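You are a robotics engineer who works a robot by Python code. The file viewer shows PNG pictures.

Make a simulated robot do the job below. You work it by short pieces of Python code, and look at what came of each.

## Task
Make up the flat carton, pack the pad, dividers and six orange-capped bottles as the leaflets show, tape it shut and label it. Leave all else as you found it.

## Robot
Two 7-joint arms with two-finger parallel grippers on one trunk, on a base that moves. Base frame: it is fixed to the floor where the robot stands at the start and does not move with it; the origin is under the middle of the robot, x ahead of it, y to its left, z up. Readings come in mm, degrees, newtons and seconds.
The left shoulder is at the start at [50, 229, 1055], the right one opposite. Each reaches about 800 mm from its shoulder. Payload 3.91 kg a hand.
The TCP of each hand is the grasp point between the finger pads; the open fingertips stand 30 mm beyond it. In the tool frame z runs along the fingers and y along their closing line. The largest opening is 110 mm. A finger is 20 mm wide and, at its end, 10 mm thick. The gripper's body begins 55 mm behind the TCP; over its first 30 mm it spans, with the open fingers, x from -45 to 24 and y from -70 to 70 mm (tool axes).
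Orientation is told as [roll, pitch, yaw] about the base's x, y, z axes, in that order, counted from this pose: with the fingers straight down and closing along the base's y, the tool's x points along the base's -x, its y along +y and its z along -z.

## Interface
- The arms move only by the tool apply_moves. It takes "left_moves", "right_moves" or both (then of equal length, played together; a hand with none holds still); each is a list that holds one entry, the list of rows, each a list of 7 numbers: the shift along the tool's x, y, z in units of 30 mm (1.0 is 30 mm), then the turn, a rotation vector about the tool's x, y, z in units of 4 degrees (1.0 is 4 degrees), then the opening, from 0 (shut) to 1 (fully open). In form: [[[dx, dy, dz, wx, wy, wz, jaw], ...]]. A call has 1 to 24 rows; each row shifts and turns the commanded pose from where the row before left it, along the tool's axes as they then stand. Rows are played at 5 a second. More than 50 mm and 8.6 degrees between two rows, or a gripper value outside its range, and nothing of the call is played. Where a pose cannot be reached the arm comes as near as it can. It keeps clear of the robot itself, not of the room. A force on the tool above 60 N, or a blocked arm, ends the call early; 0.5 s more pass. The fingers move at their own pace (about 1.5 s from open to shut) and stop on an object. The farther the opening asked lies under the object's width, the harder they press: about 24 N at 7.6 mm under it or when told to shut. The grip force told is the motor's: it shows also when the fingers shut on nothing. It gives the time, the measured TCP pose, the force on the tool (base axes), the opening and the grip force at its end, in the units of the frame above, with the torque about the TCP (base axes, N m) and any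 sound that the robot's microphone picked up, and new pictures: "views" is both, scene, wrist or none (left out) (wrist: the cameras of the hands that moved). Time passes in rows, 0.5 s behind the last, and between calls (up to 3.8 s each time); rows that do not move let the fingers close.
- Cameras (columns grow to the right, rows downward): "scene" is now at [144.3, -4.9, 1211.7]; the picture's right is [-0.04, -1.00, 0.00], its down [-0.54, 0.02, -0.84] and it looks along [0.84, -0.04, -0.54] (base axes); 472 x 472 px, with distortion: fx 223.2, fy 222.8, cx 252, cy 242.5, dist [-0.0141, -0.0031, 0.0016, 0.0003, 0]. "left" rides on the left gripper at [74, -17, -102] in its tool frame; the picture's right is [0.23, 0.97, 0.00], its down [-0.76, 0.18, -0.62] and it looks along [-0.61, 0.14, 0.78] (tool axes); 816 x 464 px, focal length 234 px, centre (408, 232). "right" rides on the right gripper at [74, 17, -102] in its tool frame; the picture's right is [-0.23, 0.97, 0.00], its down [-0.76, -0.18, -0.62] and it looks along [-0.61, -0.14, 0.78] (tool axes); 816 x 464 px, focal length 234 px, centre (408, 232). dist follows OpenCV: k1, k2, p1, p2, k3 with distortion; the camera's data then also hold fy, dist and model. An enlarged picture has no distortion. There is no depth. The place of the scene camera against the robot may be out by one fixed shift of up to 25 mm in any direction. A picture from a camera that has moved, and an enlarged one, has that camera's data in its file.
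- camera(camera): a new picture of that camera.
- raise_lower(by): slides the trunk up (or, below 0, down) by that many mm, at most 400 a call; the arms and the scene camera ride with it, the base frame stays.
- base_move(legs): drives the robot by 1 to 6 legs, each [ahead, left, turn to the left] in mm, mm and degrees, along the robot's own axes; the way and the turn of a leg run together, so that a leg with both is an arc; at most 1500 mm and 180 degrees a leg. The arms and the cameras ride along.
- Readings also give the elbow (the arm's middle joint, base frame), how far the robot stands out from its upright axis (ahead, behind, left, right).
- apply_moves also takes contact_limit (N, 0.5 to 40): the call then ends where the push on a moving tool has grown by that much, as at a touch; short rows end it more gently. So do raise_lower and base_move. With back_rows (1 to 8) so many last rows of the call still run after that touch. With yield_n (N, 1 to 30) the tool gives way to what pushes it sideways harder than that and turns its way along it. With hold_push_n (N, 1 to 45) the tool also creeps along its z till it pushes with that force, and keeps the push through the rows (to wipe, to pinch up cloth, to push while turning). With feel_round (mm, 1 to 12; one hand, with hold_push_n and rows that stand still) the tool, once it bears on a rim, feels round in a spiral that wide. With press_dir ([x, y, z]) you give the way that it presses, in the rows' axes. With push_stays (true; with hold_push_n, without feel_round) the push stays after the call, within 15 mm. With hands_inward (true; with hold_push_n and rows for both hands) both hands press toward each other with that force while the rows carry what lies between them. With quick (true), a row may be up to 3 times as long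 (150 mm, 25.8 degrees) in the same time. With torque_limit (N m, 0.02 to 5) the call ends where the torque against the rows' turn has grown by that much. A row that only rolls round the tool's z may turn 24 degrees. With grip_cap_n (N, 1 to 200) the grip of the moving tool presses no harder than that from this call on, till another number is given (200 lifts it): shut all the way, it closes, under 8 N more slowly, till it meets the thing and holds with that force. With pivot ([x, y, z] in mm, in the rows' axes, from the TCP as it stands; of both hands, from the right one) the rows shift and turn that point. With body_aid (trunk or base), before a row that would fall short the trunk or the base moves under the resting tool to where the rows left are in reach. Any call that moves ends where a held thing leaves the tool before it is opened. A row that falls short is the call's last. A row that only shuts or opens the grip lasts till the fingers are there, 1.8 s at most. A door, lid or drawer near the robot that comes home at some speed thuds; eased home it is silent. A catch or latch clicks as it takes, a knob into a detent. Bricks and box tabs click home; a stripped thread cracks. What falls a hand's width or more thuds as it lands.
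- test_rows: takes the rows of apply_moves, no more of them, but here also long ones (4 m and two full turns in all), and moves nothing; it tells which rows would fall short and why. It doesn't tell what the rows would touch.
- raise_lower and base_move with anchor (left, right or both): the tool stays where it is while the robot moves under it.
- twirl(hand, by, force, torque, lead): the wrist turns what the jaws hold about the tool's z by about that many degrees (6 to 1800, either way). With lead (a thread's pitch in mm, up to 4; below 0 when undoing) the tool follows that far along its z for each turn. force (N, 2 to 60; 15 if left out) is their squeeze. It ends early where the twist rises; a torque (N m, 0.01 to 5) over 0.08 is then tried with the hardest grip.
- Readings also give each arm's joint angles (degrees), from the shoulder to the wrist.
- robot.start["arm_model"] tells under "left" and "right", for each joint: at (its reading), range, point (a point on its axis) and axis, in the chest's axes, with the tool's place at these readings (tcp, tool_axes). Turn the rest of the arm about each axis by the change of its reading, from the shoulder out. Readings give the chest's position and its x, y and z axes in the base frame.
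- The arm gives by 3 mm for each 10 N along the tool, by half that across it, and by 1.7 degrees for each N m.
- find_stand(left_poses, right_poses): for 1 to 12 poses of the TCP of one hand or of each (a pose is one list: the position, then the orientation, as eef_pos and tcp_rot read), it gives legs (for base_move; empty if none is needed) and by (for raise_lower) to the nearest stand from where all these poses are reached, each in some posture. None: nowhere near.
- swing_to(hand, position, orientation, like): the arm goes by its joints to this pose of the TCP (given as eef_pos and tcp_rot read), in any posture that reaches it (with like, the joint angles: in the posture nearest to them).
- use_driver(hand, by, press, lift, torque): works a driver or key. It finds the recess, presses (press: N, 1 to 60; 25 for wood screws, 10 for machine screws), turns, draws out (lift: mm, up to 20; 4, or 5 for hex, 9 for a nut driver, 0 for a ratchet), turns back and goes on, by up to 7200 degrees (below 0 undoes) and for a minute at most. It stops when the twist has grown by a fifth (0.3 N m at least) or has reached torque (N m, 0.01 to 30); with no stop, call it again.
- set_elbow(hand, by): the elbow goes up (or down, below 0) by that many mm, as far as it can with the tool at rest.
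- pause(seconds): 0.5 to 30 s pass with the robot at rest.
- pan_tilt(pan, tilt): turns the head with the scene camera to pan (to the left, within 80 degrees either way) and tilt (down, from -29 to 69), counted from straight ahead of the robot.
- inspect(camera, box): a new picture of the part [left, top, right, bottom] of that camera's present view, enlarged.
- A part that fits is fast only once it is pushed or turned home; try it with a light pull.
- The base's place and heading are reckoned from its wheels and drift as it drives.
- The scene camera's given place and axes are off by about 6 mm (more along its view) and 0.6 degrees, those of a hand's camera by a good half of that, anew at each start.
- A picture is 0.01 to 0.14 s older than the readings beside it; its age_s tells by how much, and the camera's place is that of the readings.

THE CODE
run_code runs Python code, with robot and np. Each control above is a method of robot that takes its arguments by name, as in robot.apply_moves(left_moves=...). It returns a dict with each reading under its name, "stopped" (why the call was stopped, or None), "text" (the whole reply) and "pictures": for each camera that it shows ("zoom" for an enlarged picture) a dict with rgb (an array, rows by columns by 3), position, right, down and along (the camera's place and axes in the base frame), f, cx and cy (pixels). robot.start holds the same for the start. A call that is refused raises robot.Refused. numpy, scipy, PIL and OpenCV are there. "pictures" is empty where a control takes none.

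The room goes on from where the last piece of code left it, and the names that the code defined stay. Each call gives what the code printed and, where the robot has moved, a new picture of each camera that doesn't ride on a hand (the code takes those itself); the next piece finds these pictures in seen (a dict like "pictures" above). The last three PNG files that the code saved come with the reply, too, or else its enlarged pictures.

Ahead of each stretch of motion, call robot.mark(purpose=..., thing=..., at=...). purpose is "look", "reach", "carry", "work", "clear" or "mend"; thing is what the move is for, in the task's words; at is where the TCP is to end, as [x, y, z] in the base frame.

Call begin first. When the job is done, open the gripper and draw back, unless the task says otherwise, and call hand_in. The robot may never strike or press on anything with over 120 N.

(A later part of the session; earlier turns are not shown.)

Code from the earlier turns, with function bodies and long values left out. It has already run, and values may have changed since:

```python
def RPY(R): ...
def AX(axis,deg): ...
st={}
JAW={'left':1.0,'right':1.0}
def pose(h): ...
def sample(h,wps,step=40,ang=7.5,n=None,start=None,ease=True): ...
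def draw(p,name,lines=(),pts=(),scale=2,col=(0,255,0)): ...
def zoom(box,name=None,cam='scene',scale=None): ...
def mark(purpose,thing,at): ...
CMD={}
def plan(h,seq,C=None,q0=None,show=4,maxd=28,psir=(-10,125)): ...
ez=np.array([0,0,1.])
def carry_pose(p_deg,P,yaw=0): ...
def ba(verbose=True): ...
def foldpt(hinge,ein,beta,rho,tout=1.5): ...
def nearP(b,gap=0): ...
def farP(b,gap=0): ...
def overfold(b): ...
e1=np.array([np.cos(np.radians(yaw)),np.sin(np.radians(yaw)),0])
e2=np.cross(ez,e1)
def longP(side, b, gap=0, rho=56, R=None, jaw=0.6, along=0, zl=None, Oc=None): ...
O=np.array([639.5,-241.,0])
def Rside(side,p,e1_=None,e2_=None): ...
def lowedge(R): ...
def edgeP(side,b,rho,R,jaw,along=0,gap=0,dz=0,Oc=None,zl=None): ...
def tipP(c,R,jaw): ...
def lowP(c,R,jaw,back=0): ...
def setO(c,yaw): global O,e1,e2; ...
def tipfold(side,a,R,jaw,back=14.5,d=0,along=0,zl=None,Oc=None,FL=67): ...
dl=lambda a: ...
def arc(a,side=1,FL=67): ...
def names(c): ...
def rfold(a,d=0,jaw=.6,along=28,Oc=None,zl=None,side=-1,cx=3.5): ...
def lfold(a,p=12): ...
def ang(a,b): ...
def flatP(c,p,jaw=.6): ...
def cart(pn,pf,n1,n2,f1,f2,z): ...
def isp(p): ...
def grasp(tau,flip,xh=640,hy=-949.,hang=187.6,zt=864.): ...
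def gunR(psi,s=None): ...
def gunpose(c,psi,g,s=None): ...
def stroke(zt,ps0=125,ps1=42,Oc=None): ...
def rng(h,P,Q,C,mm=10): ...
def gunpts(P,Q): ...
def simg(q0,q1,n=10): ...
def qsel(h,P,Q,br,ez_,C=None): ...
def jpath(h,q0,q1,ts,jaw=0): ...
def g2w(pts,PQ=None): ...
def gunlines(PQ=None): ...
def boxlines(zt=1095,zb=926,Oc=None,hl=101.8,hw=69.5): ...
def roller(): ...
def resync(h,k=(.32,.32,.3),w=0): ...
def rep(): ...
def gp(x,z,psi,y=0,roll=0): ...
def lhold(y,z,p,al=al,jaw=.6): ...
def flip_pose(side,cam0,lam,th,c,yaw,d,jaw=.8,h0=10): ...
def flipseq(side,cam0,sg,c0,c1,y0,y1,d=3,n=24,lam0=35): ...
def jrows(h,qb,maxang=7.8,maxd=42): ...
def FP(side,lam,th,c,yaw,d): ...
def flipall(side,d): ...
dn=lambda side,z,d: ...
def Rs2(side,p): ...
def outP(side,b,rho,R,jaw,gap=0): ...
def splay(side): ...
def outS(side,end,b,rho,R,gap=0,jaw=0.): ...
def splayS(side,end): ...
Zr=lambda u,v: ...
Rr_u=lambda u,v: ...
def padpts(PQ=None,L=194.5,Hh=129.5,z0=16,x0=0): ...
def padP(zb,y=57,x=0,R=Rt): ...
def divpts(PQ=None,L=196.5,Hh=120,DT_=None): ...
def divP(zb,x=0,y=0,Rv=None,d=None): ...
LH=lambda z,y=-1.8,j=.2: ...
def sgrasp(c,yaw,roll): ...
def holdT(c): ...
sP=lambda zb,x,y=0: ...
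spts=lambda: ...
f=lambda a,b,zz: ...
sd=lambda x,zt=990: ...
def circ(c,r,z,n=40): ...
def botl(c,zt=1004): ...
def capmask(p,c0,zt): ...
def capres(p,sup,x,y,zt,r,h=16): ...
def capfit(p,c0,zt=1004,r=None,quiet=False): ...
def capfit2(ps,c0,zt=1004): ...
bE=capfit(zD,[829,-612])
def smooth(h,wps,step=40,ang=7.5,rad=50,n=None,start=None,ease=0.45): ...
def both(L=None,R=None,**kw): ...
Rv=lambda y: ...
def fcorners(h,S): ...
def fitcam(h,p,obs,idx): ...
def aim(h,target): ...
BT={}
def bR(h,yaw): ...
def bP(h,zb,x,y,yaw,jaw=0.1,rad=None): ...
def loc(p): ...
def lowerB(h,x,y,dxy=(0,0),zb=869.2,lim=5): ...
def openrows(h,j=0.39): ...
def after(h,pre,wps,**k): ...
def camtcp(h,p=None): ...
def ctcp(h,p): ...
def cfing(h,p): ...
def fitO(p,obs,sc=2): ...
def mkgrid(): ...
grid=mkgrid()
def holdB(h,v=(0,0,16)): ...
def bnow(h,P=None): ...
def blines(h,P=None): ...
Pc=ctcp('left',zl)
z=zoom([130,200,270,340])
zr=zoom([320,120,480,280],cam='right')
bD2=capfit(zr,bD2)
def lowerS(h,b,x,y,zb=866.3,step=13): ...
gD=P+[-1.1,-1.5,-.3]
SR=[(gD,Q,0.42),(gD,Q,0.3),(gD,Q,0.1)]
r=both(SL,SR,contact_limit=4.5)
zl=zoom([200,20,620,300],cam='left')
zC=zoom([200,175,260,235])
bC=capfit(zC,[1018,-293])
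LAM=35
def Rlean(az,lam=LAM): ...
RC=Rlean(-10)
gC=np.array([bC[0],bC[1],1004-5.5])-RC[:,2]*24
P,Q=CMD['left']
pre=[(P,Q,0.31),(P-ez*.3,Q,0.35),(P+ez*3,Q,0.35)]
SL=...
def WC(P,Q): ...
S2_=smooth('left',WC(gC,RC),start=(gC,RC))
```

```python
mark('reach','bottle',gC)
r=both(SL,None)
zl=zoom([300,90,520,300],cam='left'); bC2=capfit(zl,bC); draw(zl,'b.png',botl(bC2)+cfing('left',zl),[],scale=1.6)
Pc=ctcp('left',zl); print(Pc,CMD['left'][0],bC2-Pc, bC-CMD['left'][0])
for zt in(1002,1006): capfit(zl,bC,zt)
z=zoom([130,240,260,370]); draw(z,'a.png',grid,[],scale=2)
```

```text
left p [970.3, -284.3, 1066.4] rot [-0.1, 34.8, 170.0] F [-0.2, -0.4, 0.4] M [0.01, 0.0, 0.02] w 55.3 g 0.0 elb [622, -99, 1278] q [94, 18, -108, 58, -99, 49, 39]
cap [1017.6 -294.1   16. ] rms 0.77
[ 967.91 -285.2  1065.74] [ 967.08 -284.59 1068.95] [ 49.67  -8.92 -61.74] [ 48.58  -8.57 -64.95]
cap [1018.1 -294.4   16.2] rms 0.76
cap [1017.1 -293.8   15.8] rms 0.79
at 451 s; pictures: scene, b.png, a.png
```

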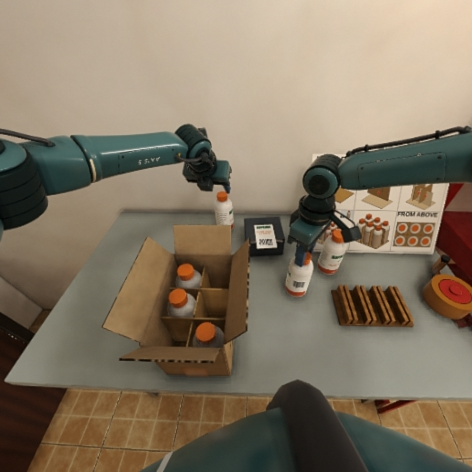

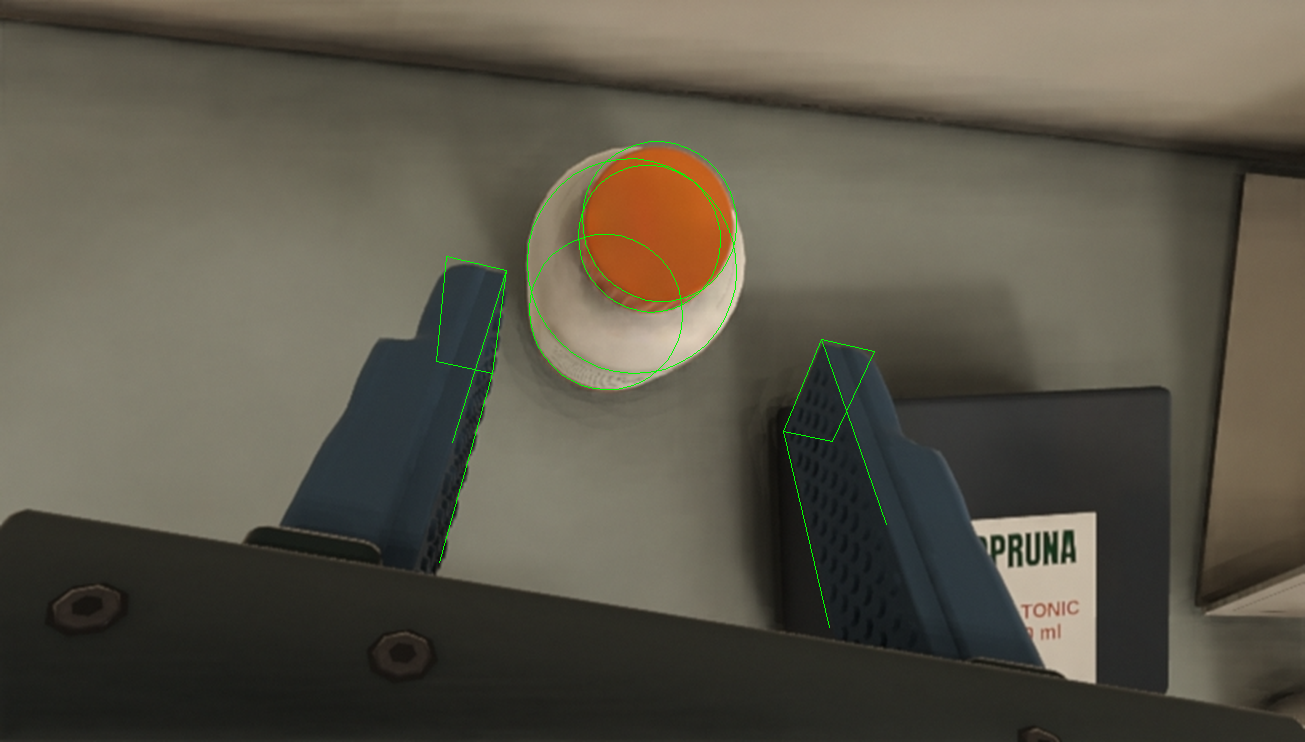

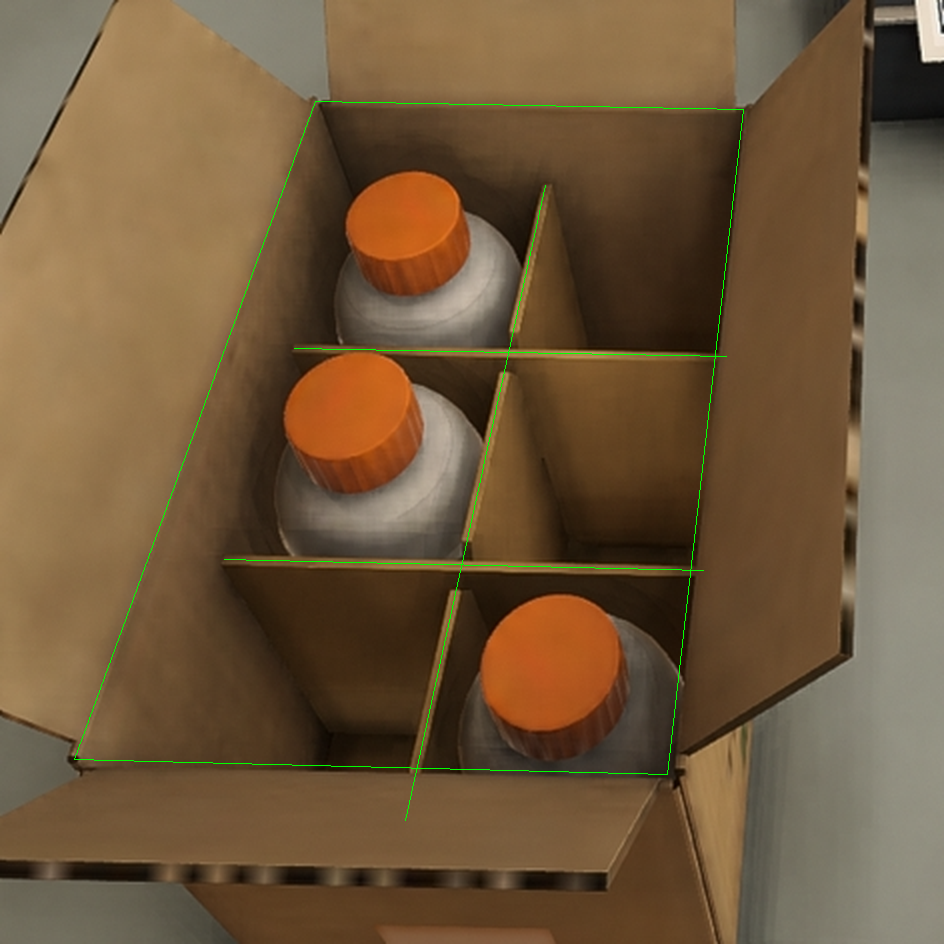

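```python
P,Q=CMD['left']; capC=P+np.array([49.8,-9.0,-63.3]); gC=capC-ez*5.5-RC[:,2]*24
SL=smooth('left',[(gC,RC,0.46)],step=18)
r=both(SL,None)
zl=zoom([340,130,500,290],cam='left'); Pc=ctcp('left',zl)
for zt in(1002,1004,1006): c_=capfit(zl,bC2,zt); print(RC.T@(c_-Pc),c_-Pc)
print('want',BT['left'][0],Pc)
draw(zl,'b.png',botl(capfit(zl,bC2))+cfing('left',zl),[],scale=1.6)
zC=zoom([200,170,250,220]); draw(zC,'a.png',botl(bC2)+cfing('left',zl),[],scale=2)
```

```text
left p [1003.8, -293.1, 1018.4] rot [0.0, 35.0, 170.1] F [0.3, 1.1, 0.6] M [0.01, -0.02, 0.04] w 50.9 g 0.0 elb [628, -149, 1236] q [86, 8, -105, 37, -95, 45, 26]
cap [1017.3 -294.4   16.6] rms 0.64
[ 3.6  -1.4  22.23] [ 15.7   -1.35 -16.14]
cap [1017.1 -294.1   16.4] rms 0.65
[ 4.55 -1.64 20.45] [ 15.51  -1.07 -14.14]
cap [1016.9 -293.9   16.2] rms 0.66
[ 5.51 -1.88 18.68] [ 15.32  -0.79 -12.14]
want [ 3.15  0.   19.49] [1001.62 -293.06 1018.14]
cap [1017.1 -294.1   16.4] rms 0.65
at 453 s; pictures: scene, b.png, a.png
```

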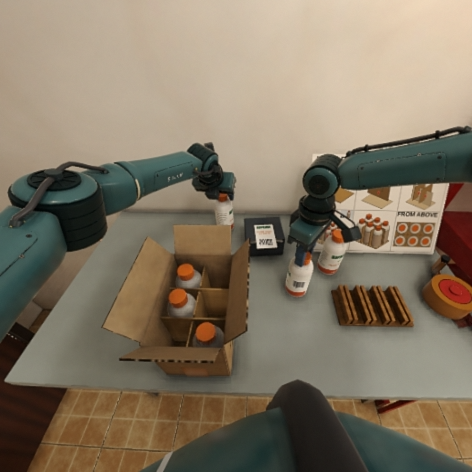

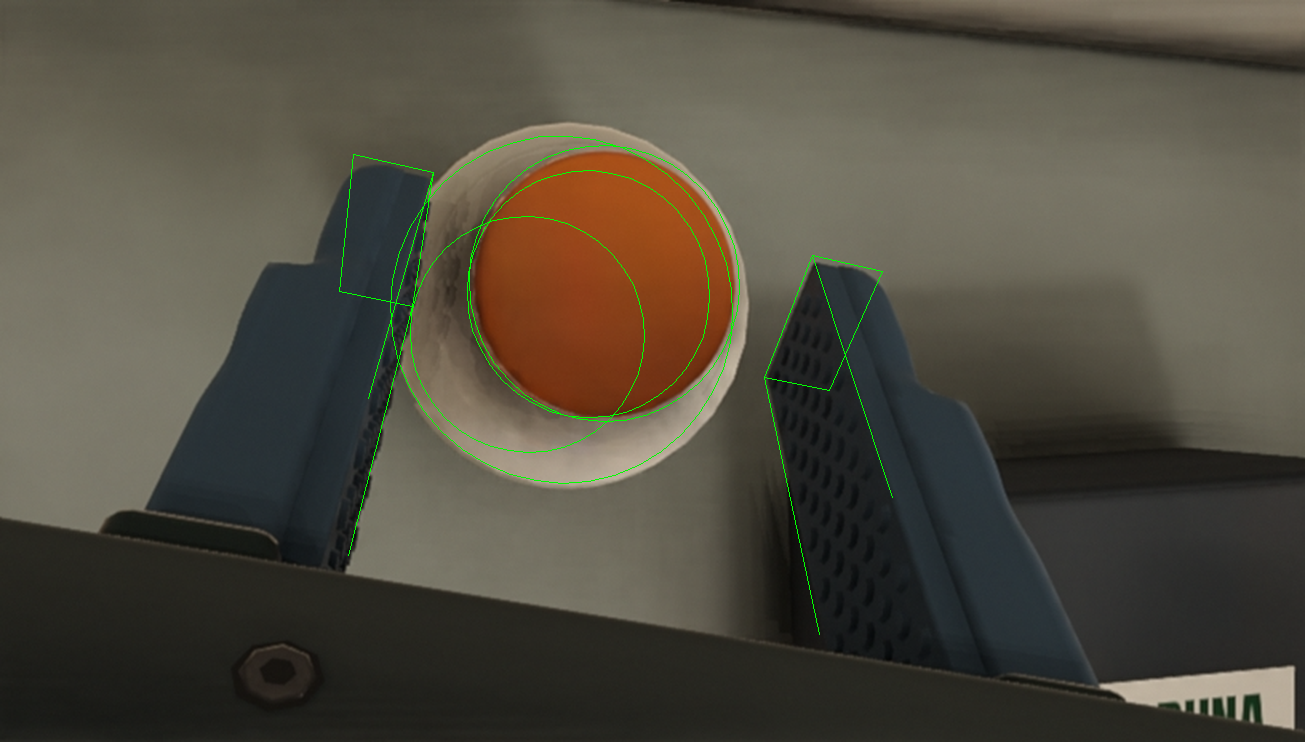

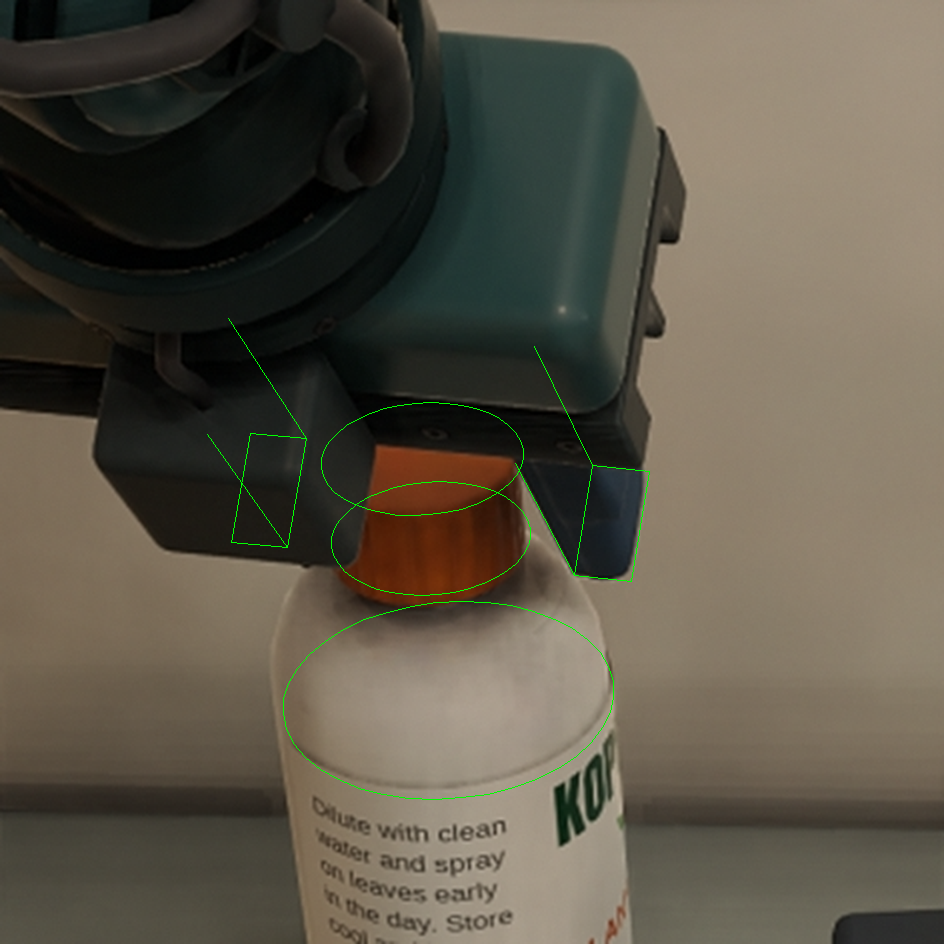

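```python
P,Q=CMD['left']; gC=P+Q@np.array([1.0,-1.5,1.5])
r=both([(gC,Q,0.42),(gC,Q,0.3),(gC,Q,0.1),(gC,Q,0.1),(gC,Q,0.1)],None)
if 30<st['left_width']<35:
    BT['left']=(np.array([3.2,0,19.7]),RC.T.copy(),-10)
    mark('carry','bottle',bP('left',868,0.5,-34,-92)[0])
    S2_=smooth('left',WC(gC,RC),step=36)
    r=both(S2_,None)
    zl=zoom([280,60,540,320],cam='left'); Pc=ctcp('left',zl)
    print('read',loc(bnow('left')[1]),'cam',loc(bnow('left',Pc)[1]),'cmd',loc(bnow('left',CMD['left'][0])[1]))
    z=zoom([140,210,280,350]); draw(z,'a.png',blines('left',Pc)+grid,[],scale=2)
    draw(zl,'b.png',blines('left',Pc)+grid,[],scale=1.6)
```

```text
left p [1005.7, -291.3, 1017.8] rot [0.0, 35.0, 170.1] F [-0.6, -0.3, 1.5] M [0.03, 0.01, -0.01] w 33.1 g 23.1 elb [632, -154, 1232] q [86, 8, -105, 36, -94, 45, 25]
left p [639.6, -292.1, 1159.3] rot [0.3, 35.1, 88.5] F [0.2, -0.2, -3.5] M [0.0, -0.02, 0.02] w 33.1 g 23.2 elb [500, 80, 1283] q [99, 58, -88, 122, -64, 64, -30]
read [  -0.14  -33.49 1000.02] cam [  2.34 -32.8  999.53] cmd [  -0.1   -31.28 1002.03]
at 458 s; pictures: scene, a.png, b.png
```

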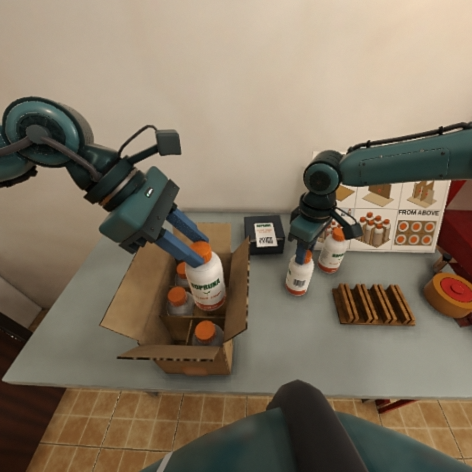

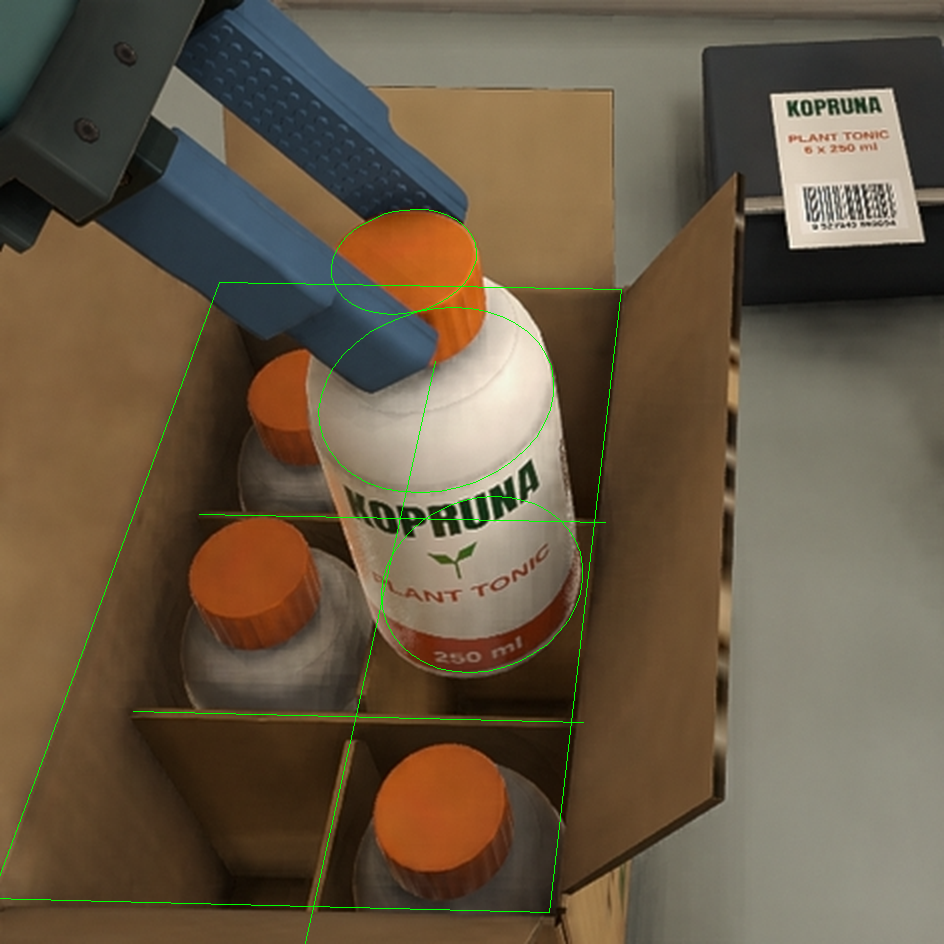

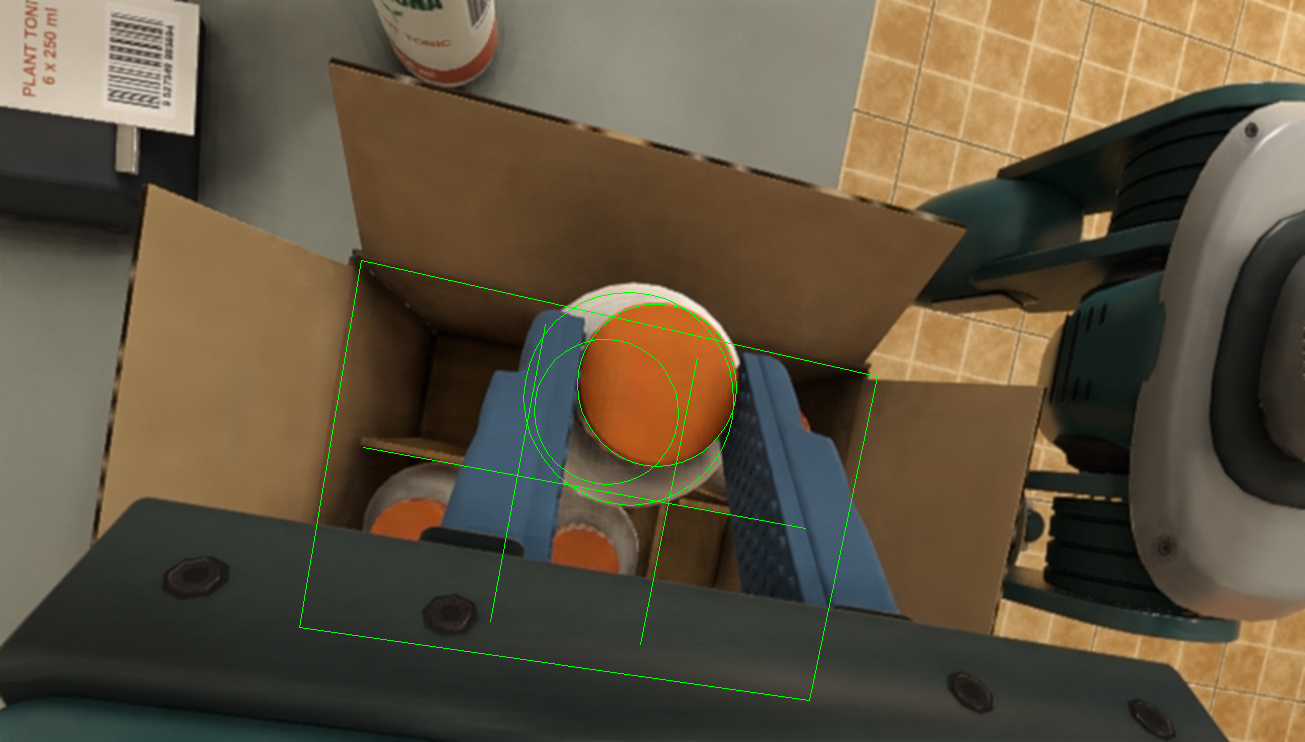

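```python
SL=lowerS('left',[0.3,-31.9,1000.5],0.3,-34)
r=both(SL,None,contact_limit=4.5)
print(loc(bnow('left')[1]))
z=zoom([140,230,280,370]); draw(z,'a.png',blines('left')+grid,[],scale=2)
```

```text
STOPPED: stopped in row 12 (left hand): the force on the tool changed by as much as was asked; the commanded pose now l
left p [640.1, -294.6, 1029.1] rot [0.5, 35.1, 88.6] F [-0.7, -0.3, -3.4] M [0.01, 0.06, 0.0] w 33.1 g 22.3 elb [503, 77, 1237] q [84, 58, -97, 122, -80, 51, -34]
[ -0.02 -35.98 869.83]
at 465 s; pictures: scene, a.png
```

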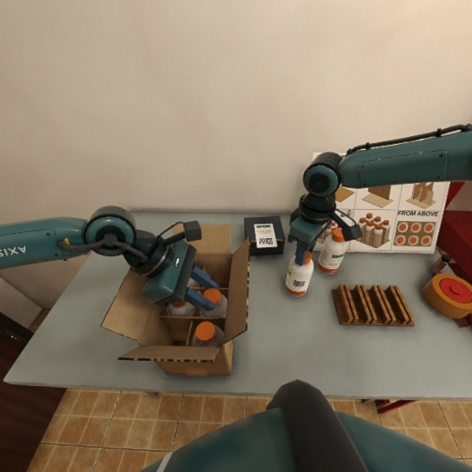

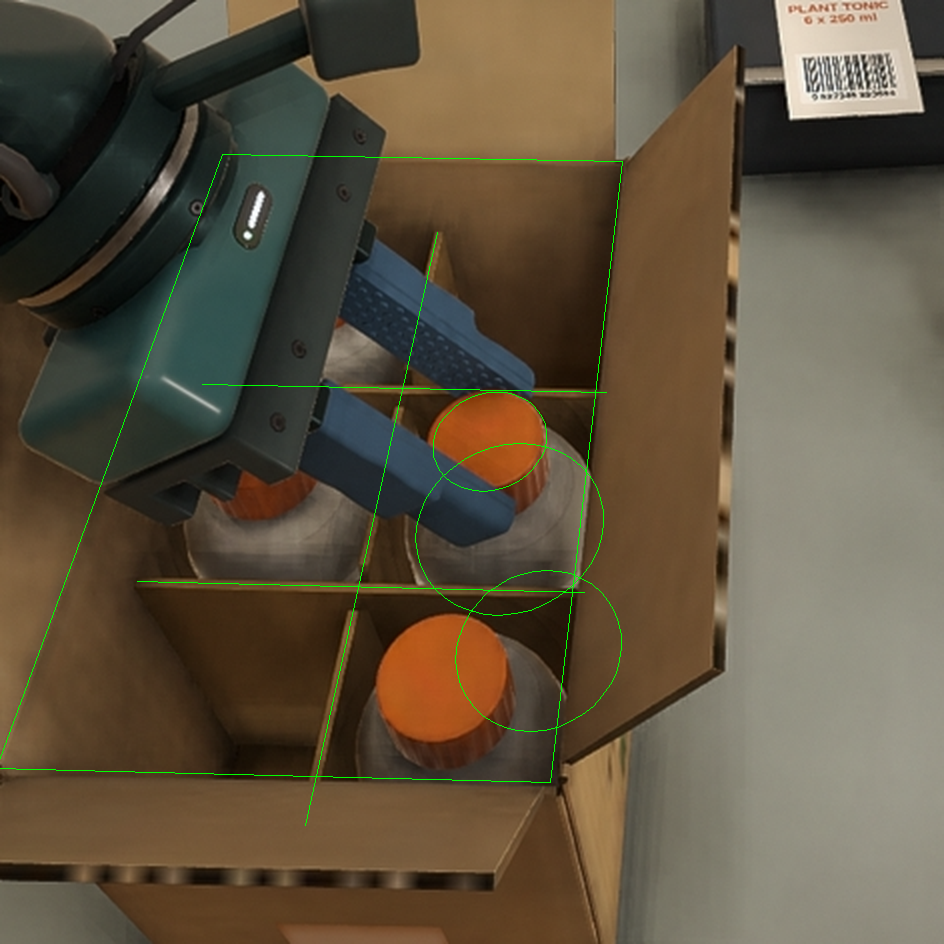

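```python
P,Q=CMD['left']; P=P-ez*1
pre=[(P,Q,0.33),(P,Q,0.39)]
Rw=Rlean(-92,20); Pw=O+e1*178+e2*110+ez*1135
SL=after('left',pre,[(P-Q[:,2]*20+ez*25,Q,0.39,15),(P+[5,45,125],Rlean(-92,30),0.3,40),(Pw,Rw,0)])
holdB('right',(0,0,15.7))
P,Q=CMD['right']
SR=smooth('right',[(P+[-5,5,200],Q,0.1,60),((728,-440,1267),bR('right',47),0.1,40),bP('right',1104,64,-48,44,rad=40),bP('right',1040,63.5,-31,43,rad=25),bP('right',1002,63.5,-31,43)],step=40)
SR=[(P,Q,0.1)]*2+SR
m1,_=plan('left',SL,q0=st['left_joint angles'],show=0); m2,_=plan('right',SR,q0=st['right_joint angles'],show=0); print(m1,m2)
for a_,b_ in zip(SL+[SL[-1]]*9,SR): print(np.round(loc(a_[0])),np.round(loc(b_[0])-[0,0,161]))
```

```text
20.717569279523772 19.03882614647364
[   1.  -21. 1029.] [ 125. -236.  860.]
[   1.  -21. 1029.] [ 125. -236.  860.]
[   1.  -17. 1045.] [ 124. -235.  878.]
[   2.   -8. 1074.] [ 124. -235.  910.]
[   3.    5. 1108.] [ 123. -234.  949.]
[  10.   21. 1140.] [ 122. -233.  988.]
[  38.   40. 1150.] [ 120. -230. 1027.]
[  71.   57. 1147.] [ 114. -217. 1063.]
[ 104.   73. 1143.] [ 104. -190. 1088.]
[ 136.   89. 1140.] [  92. -156. 1102.]
[ 163.  103. 1137.] [  82. -118. 1105.]
[ 178.  110. 1135.] [  72.  -80. 1104.]
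[ 178.  110. 1135.] [  65.  -47. 1088.]
[ 178.  110. 1135.] [  64.  -35. 1051.]
[ 178.  110. 1135.] [  64.  -31. 1019.]
[ 178.  110. 1135.] [  63.  -31. 1002.]
at 465 s; pictures: none, as the robot has not moved
```

```python
mark('carry','bottle',bP('right',868,67,-34,43)[0])
r=both(SL,SR)
zr=zoom([280,20,540,280],cam='right'); Pc=ctcp('right',zr)
print('read',loc(bnow('right')[1]),'cam',loc(bnow('right',Pc)[1]),'cmd',loc(bnow('right',CMD['right'][0])[1]))
z=zoom([140,210,280,350]); draw(z,'a.png',blines('right',Pc)+grid,[],scale=2)
draw(zr,'b.png',blines('right',Pc)+grid,[],scale=1.6)
```

```text
left p [821.4, -169.4, 1134.9] rot [-0.3, 19.9, 87.7] F [0.8, 0.0, 0.5] M [0.02, 0.02, 0.01] w 0.0 g 18.8 elb [555, 32, 1286] q [97, 44, -91, 74, -69, 85, -62]
right p [703.0, -306.2, 1162.4] rot [0.3, 0.1, 43.2] F [-0.8, 0.3, -2.5] M [-0.02, 0.01, -0.01] w 31.9 g 23.4 elb [594, -581, 1397] q [118, -6, -109, 74, 124, -79, 28]
read [  63.52  -31.   1001.7 ] cam [  64.12  -30.24 1001.46] cmd [  62.71  -30.6  1002.  ]
at 468 s; pictures: scene, a.png, b.png
```

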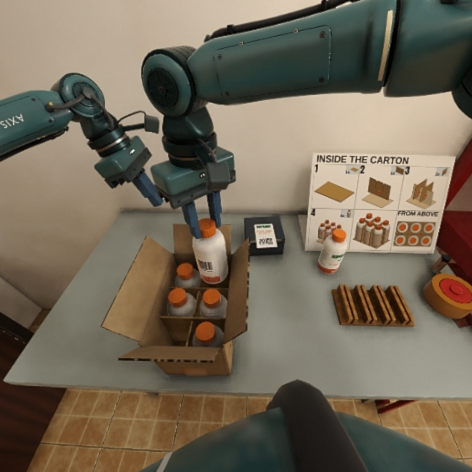

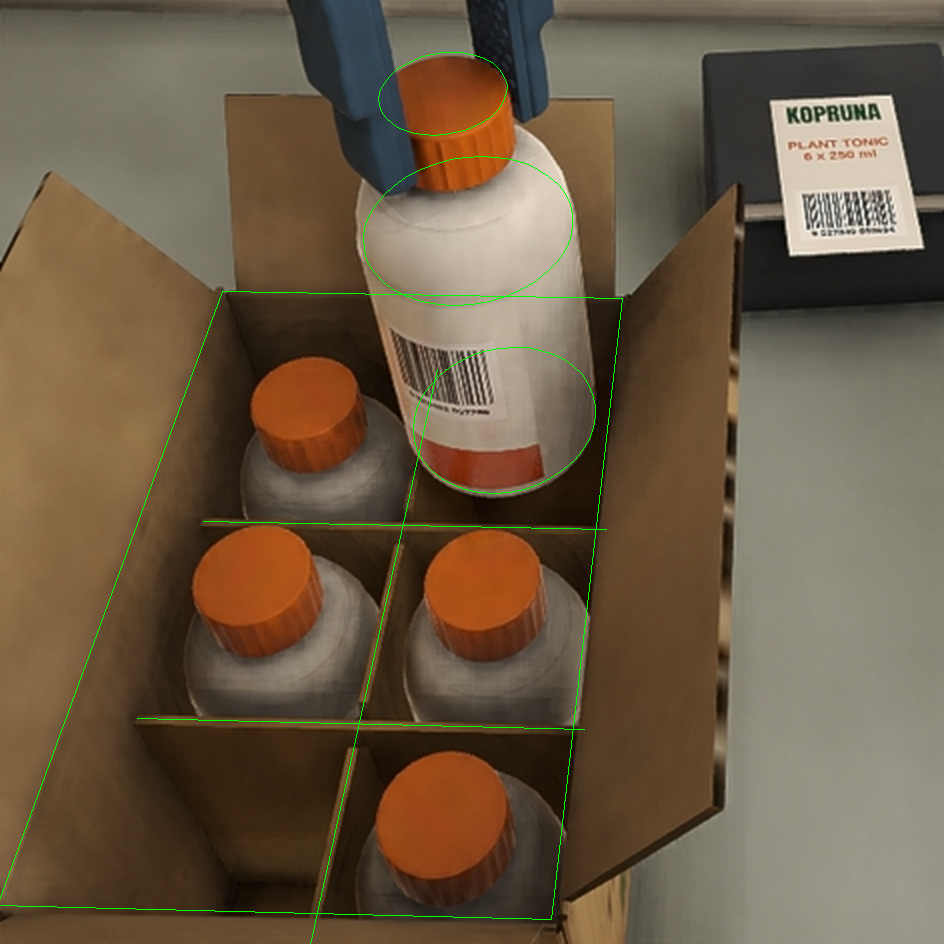

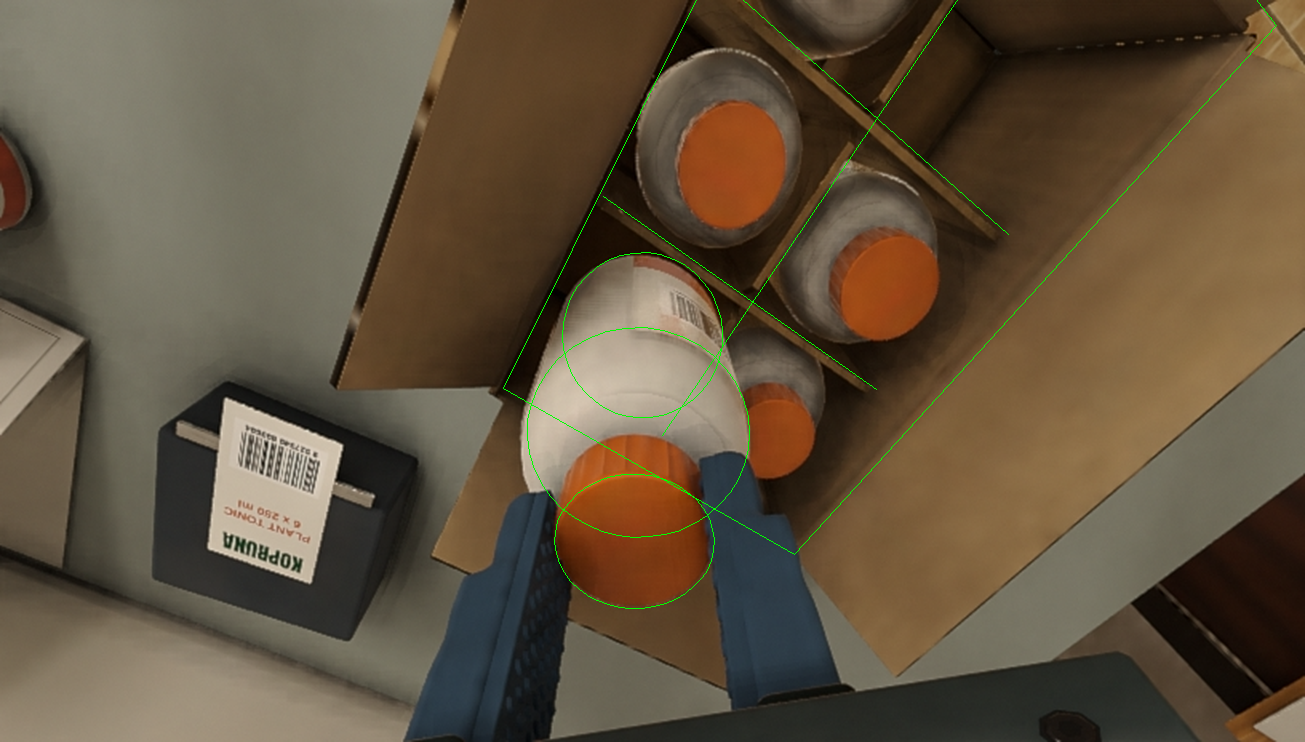

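```python
SR=lowerS('right',[62.9,-29.6,1001.5],66.6,-33.6)
r=both(None,SR,contact_limit=4.5)
print(loc(bnow('right')[1]))
zr=zoom([200,20,620,300],cam='right'); draw(zr,'b.png',blines('right',ctcp('right',zr))+grid,[],scale=1.6)
zE=zoom([305,220,365,280]); bE=capfit(zE,bE); draw(zE,'a.png',botl(bE),[],scale=1.5)
```

```text
STOPPED: stopped in row 12 (right hand): the force on the tool changed by as much as was asked; the commanded pose now 
right p [705.8, -310.6, 1030.5] rot [0.3, 0.1, 43.2] F [-0.3, -0.1, -3.1] M [-0.02, -0.02, -0.02] w 31.9 g 23.8 elb [614, -574, 1334] q [106, -8, -118, 76, 115, -66, 31]
[ 66.46 -35.31 869.8 ]
cap [ 829.5 -614.9   18.3] rms 4.12
at 475 s; pictures: scene, b.png, a.png
```

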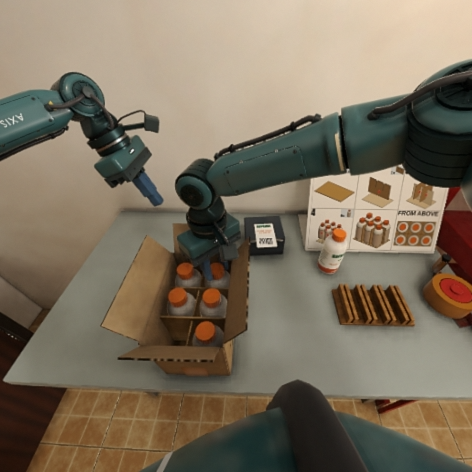

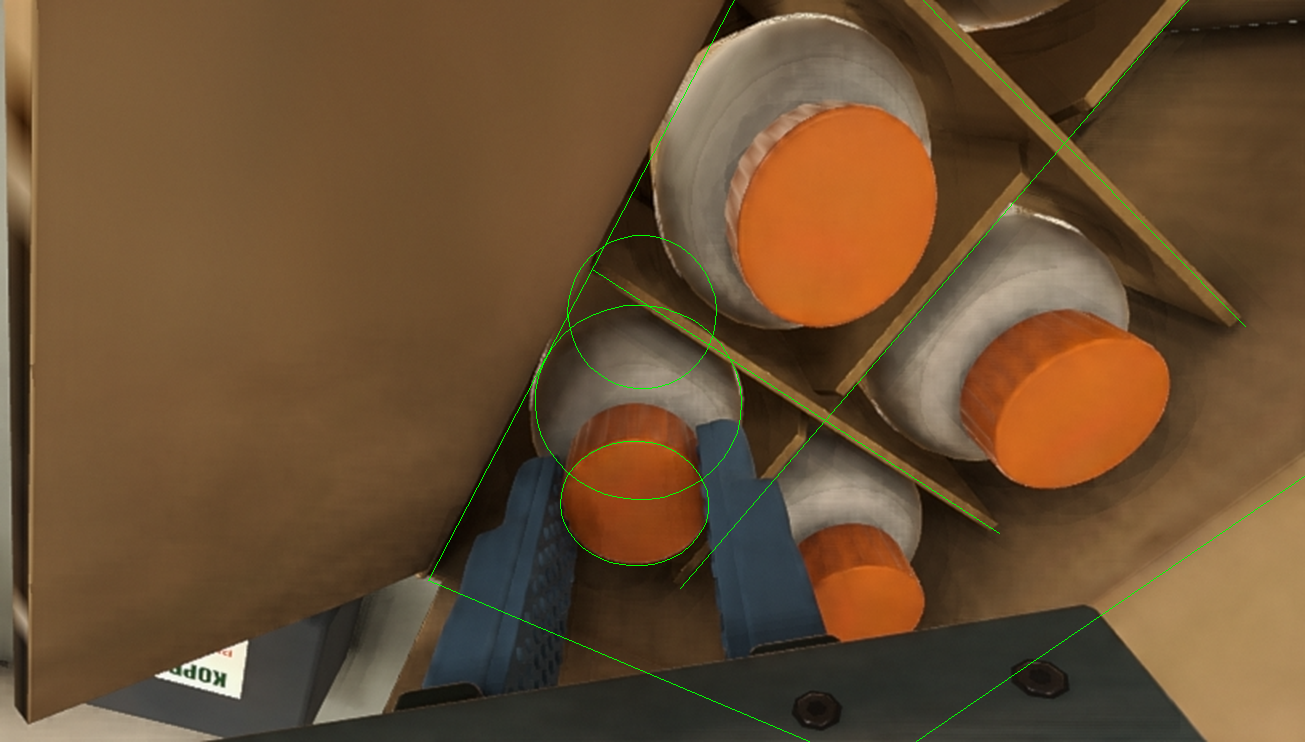

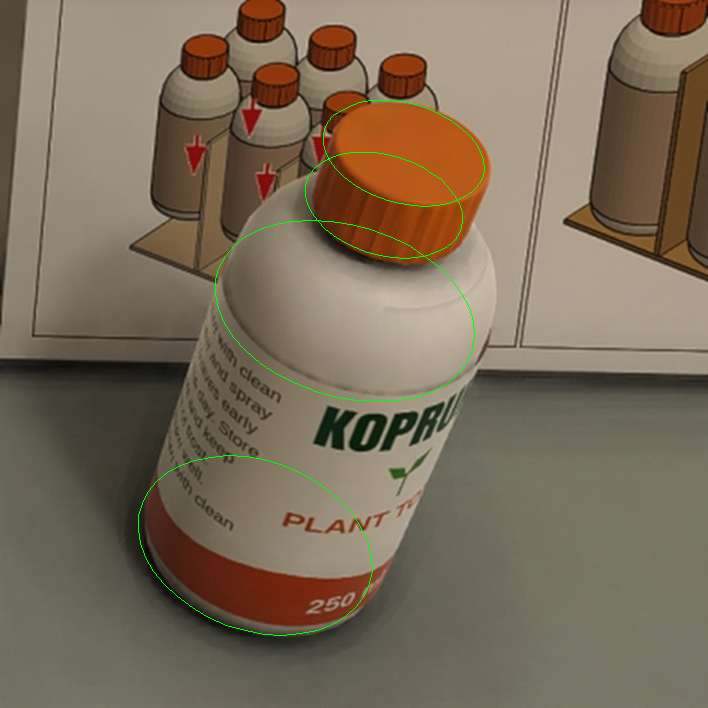

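```python
bE=np.array([828.5,-615.8,1004])
P,Q=CMD['right']; P=P-ez*1
pre=[(P,Q,0.31),(P+[-.3,.3,0],Q,0.345),(P+[-.7,.7,3],Q,0.345)]
SR=after('right',pre,[(P+[-1.5,1.5,25],Q,0.35,8),(P+[0,0,113],Q,0.4,40),((770,-470,1140),Rv(45),0.48),((bE[0],bE[1],1120),Rv(45),0.5,35),((bE[0],bE[1],1062),Rv(45),0.5)])
m,_=plan('right',SR,q0=st['right_joint angles'],show=0); print(m)
for s in SR: print(np.round(loc(s[0])),end=' ')
mark('reach','bottle',[bE[0],bE[1],1020])
r=both(None,SR)
zr=zoom([300,90,500,290],cam='right'); bE2=capfit(zr,bE); draw(zr,'b.png',botl(bE2)+cfing('right',zr),[],scale=1.6); dE=bE2-ctcp('right',zr); print(dE)
z=zoom([130,240,260,370]); draw(z,'a.png',grid,[],scale=2)
```

```text
19.903530988653444
[  67.  -36. 1030.] [  67.  -35. 1030.] [  67.  -35. 1033.] [  66.  -34. 1050.] [  66.  -35. 1081.] [  68.  -37. 1119.] [  79.  -62. 1142.] [  94.  -96. 1142.] [ 109. -130. 1141.] [ 124. -165. 1140.] [ 139. -199. 1138.] [ 154. -233. 1134.] [ 169. -267. 1130.] [ 184. -302. 1125.] [ 197. -331. 1109.] [ 199. -337. 1079.] [ 199. -337. 1062.] right p [824.6, -616.0, 1062.8] rot [-0.3, 0.1, 44.8] F [-0.6, -0.8, 0.2] M [0.01, -0.01, -0.01] w 55.1 g 0.0 elb [585, -777, 1329] q [107, 31, -120, 76, 110, -74, -6]
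cap [ 830.5 -617.7   16.6] rms 0.47
[  6.79  -4.28 -56.94]
at 479 s; pictures: scene, b.png, a.png
```

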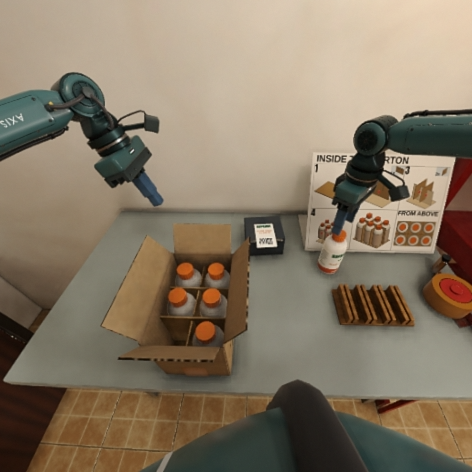

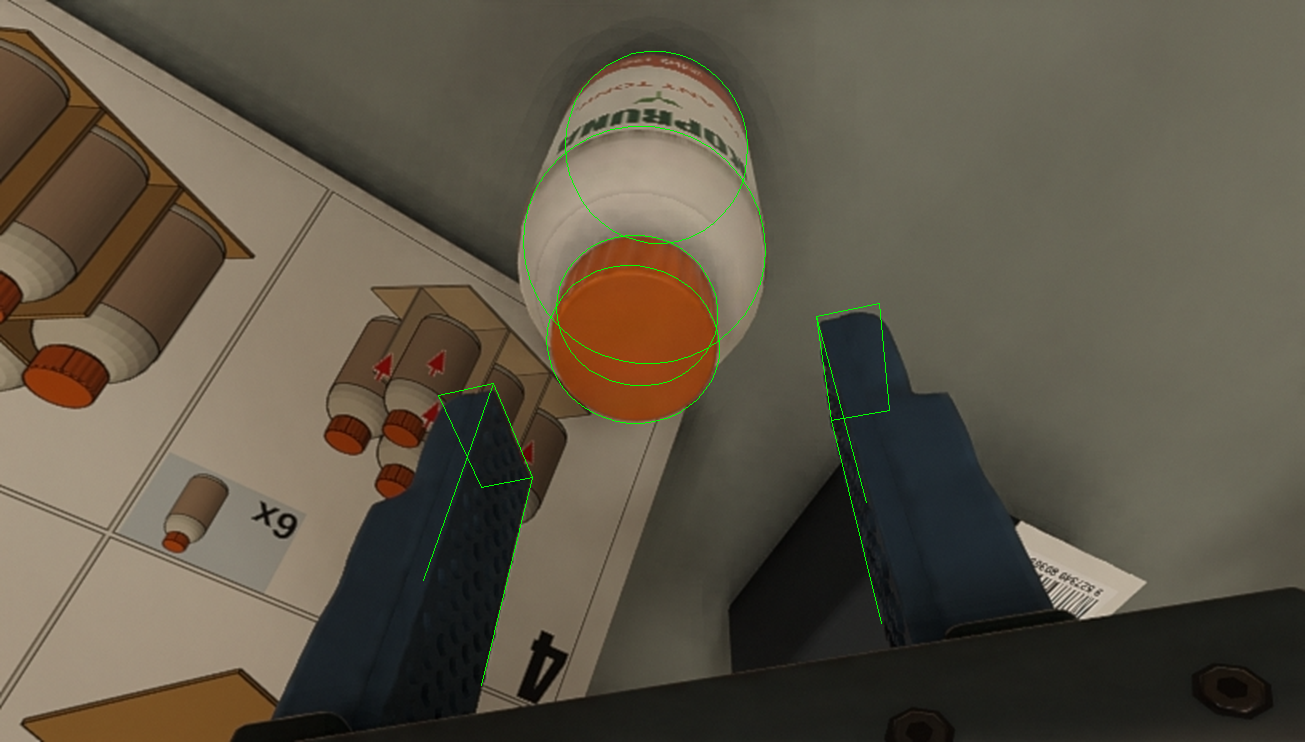

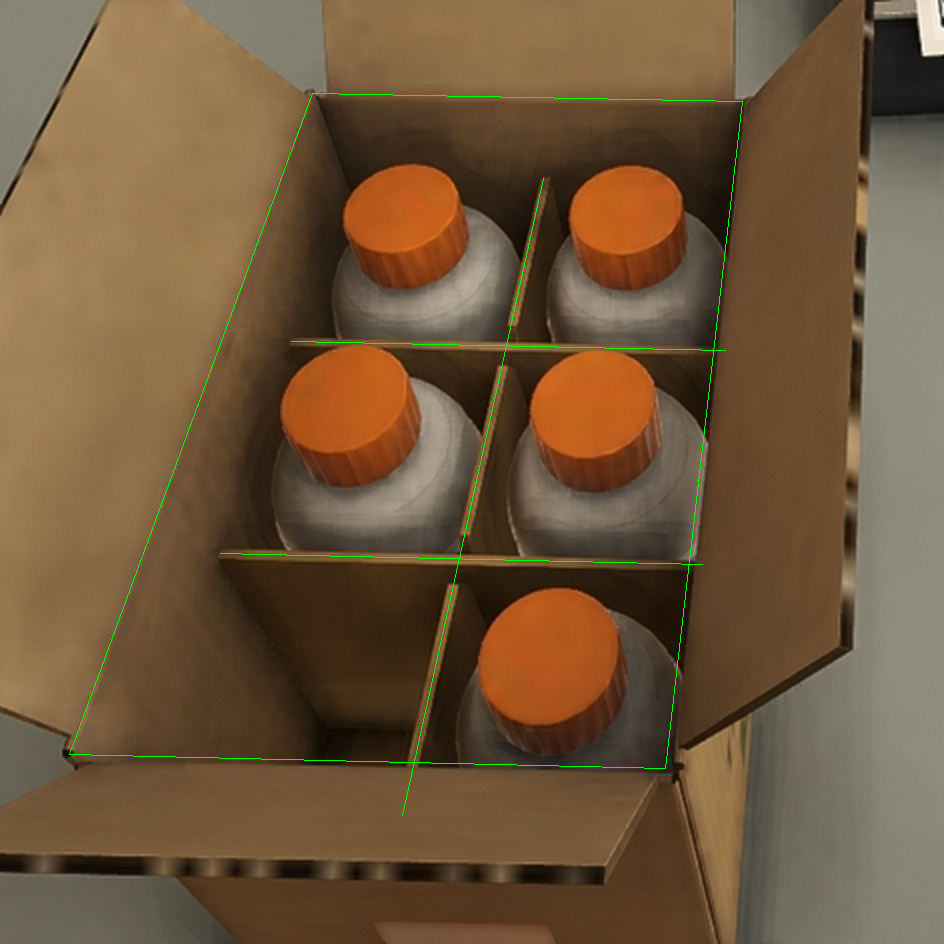

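```python
P,Q=CMD['right']; gE=P+dE+[0,0,15.5]
r=both(None,smooth('right',[(gE+ez*22,Q,0.47,8),(gE,Q,0.45)],step=14))
zr=zoom([320,120,480,280],cam='right'); bE2=capfit(zr,bE2); draw(zr,'c.png',botl(bE2)+cfing('right',zr),[],scale=1.6); dE=bE2-ctcp('right',zr); print(dE, ctcp('right',zr),CMD['right'][0])
```

```text
right p [831.1, -620.1, 1021.5] rot [-0.3, 0.0, 44.8] F [-0.9, 0.7, 0.5] M [0.07, 0.01, 0.02] w 49.5 g 0.0 elb [592, -773, 1309] q [103, 30, -122, 73, 109, -70, -8]
cap [ 829.8 -620.9   16.5] rms 0.71
[ -1.51   0.48 -16.37] [ 831.3  -621.37 1020.37] [ 835.29 -620.08 1020.56]
at 480 s; pictures: scene, c.png
```

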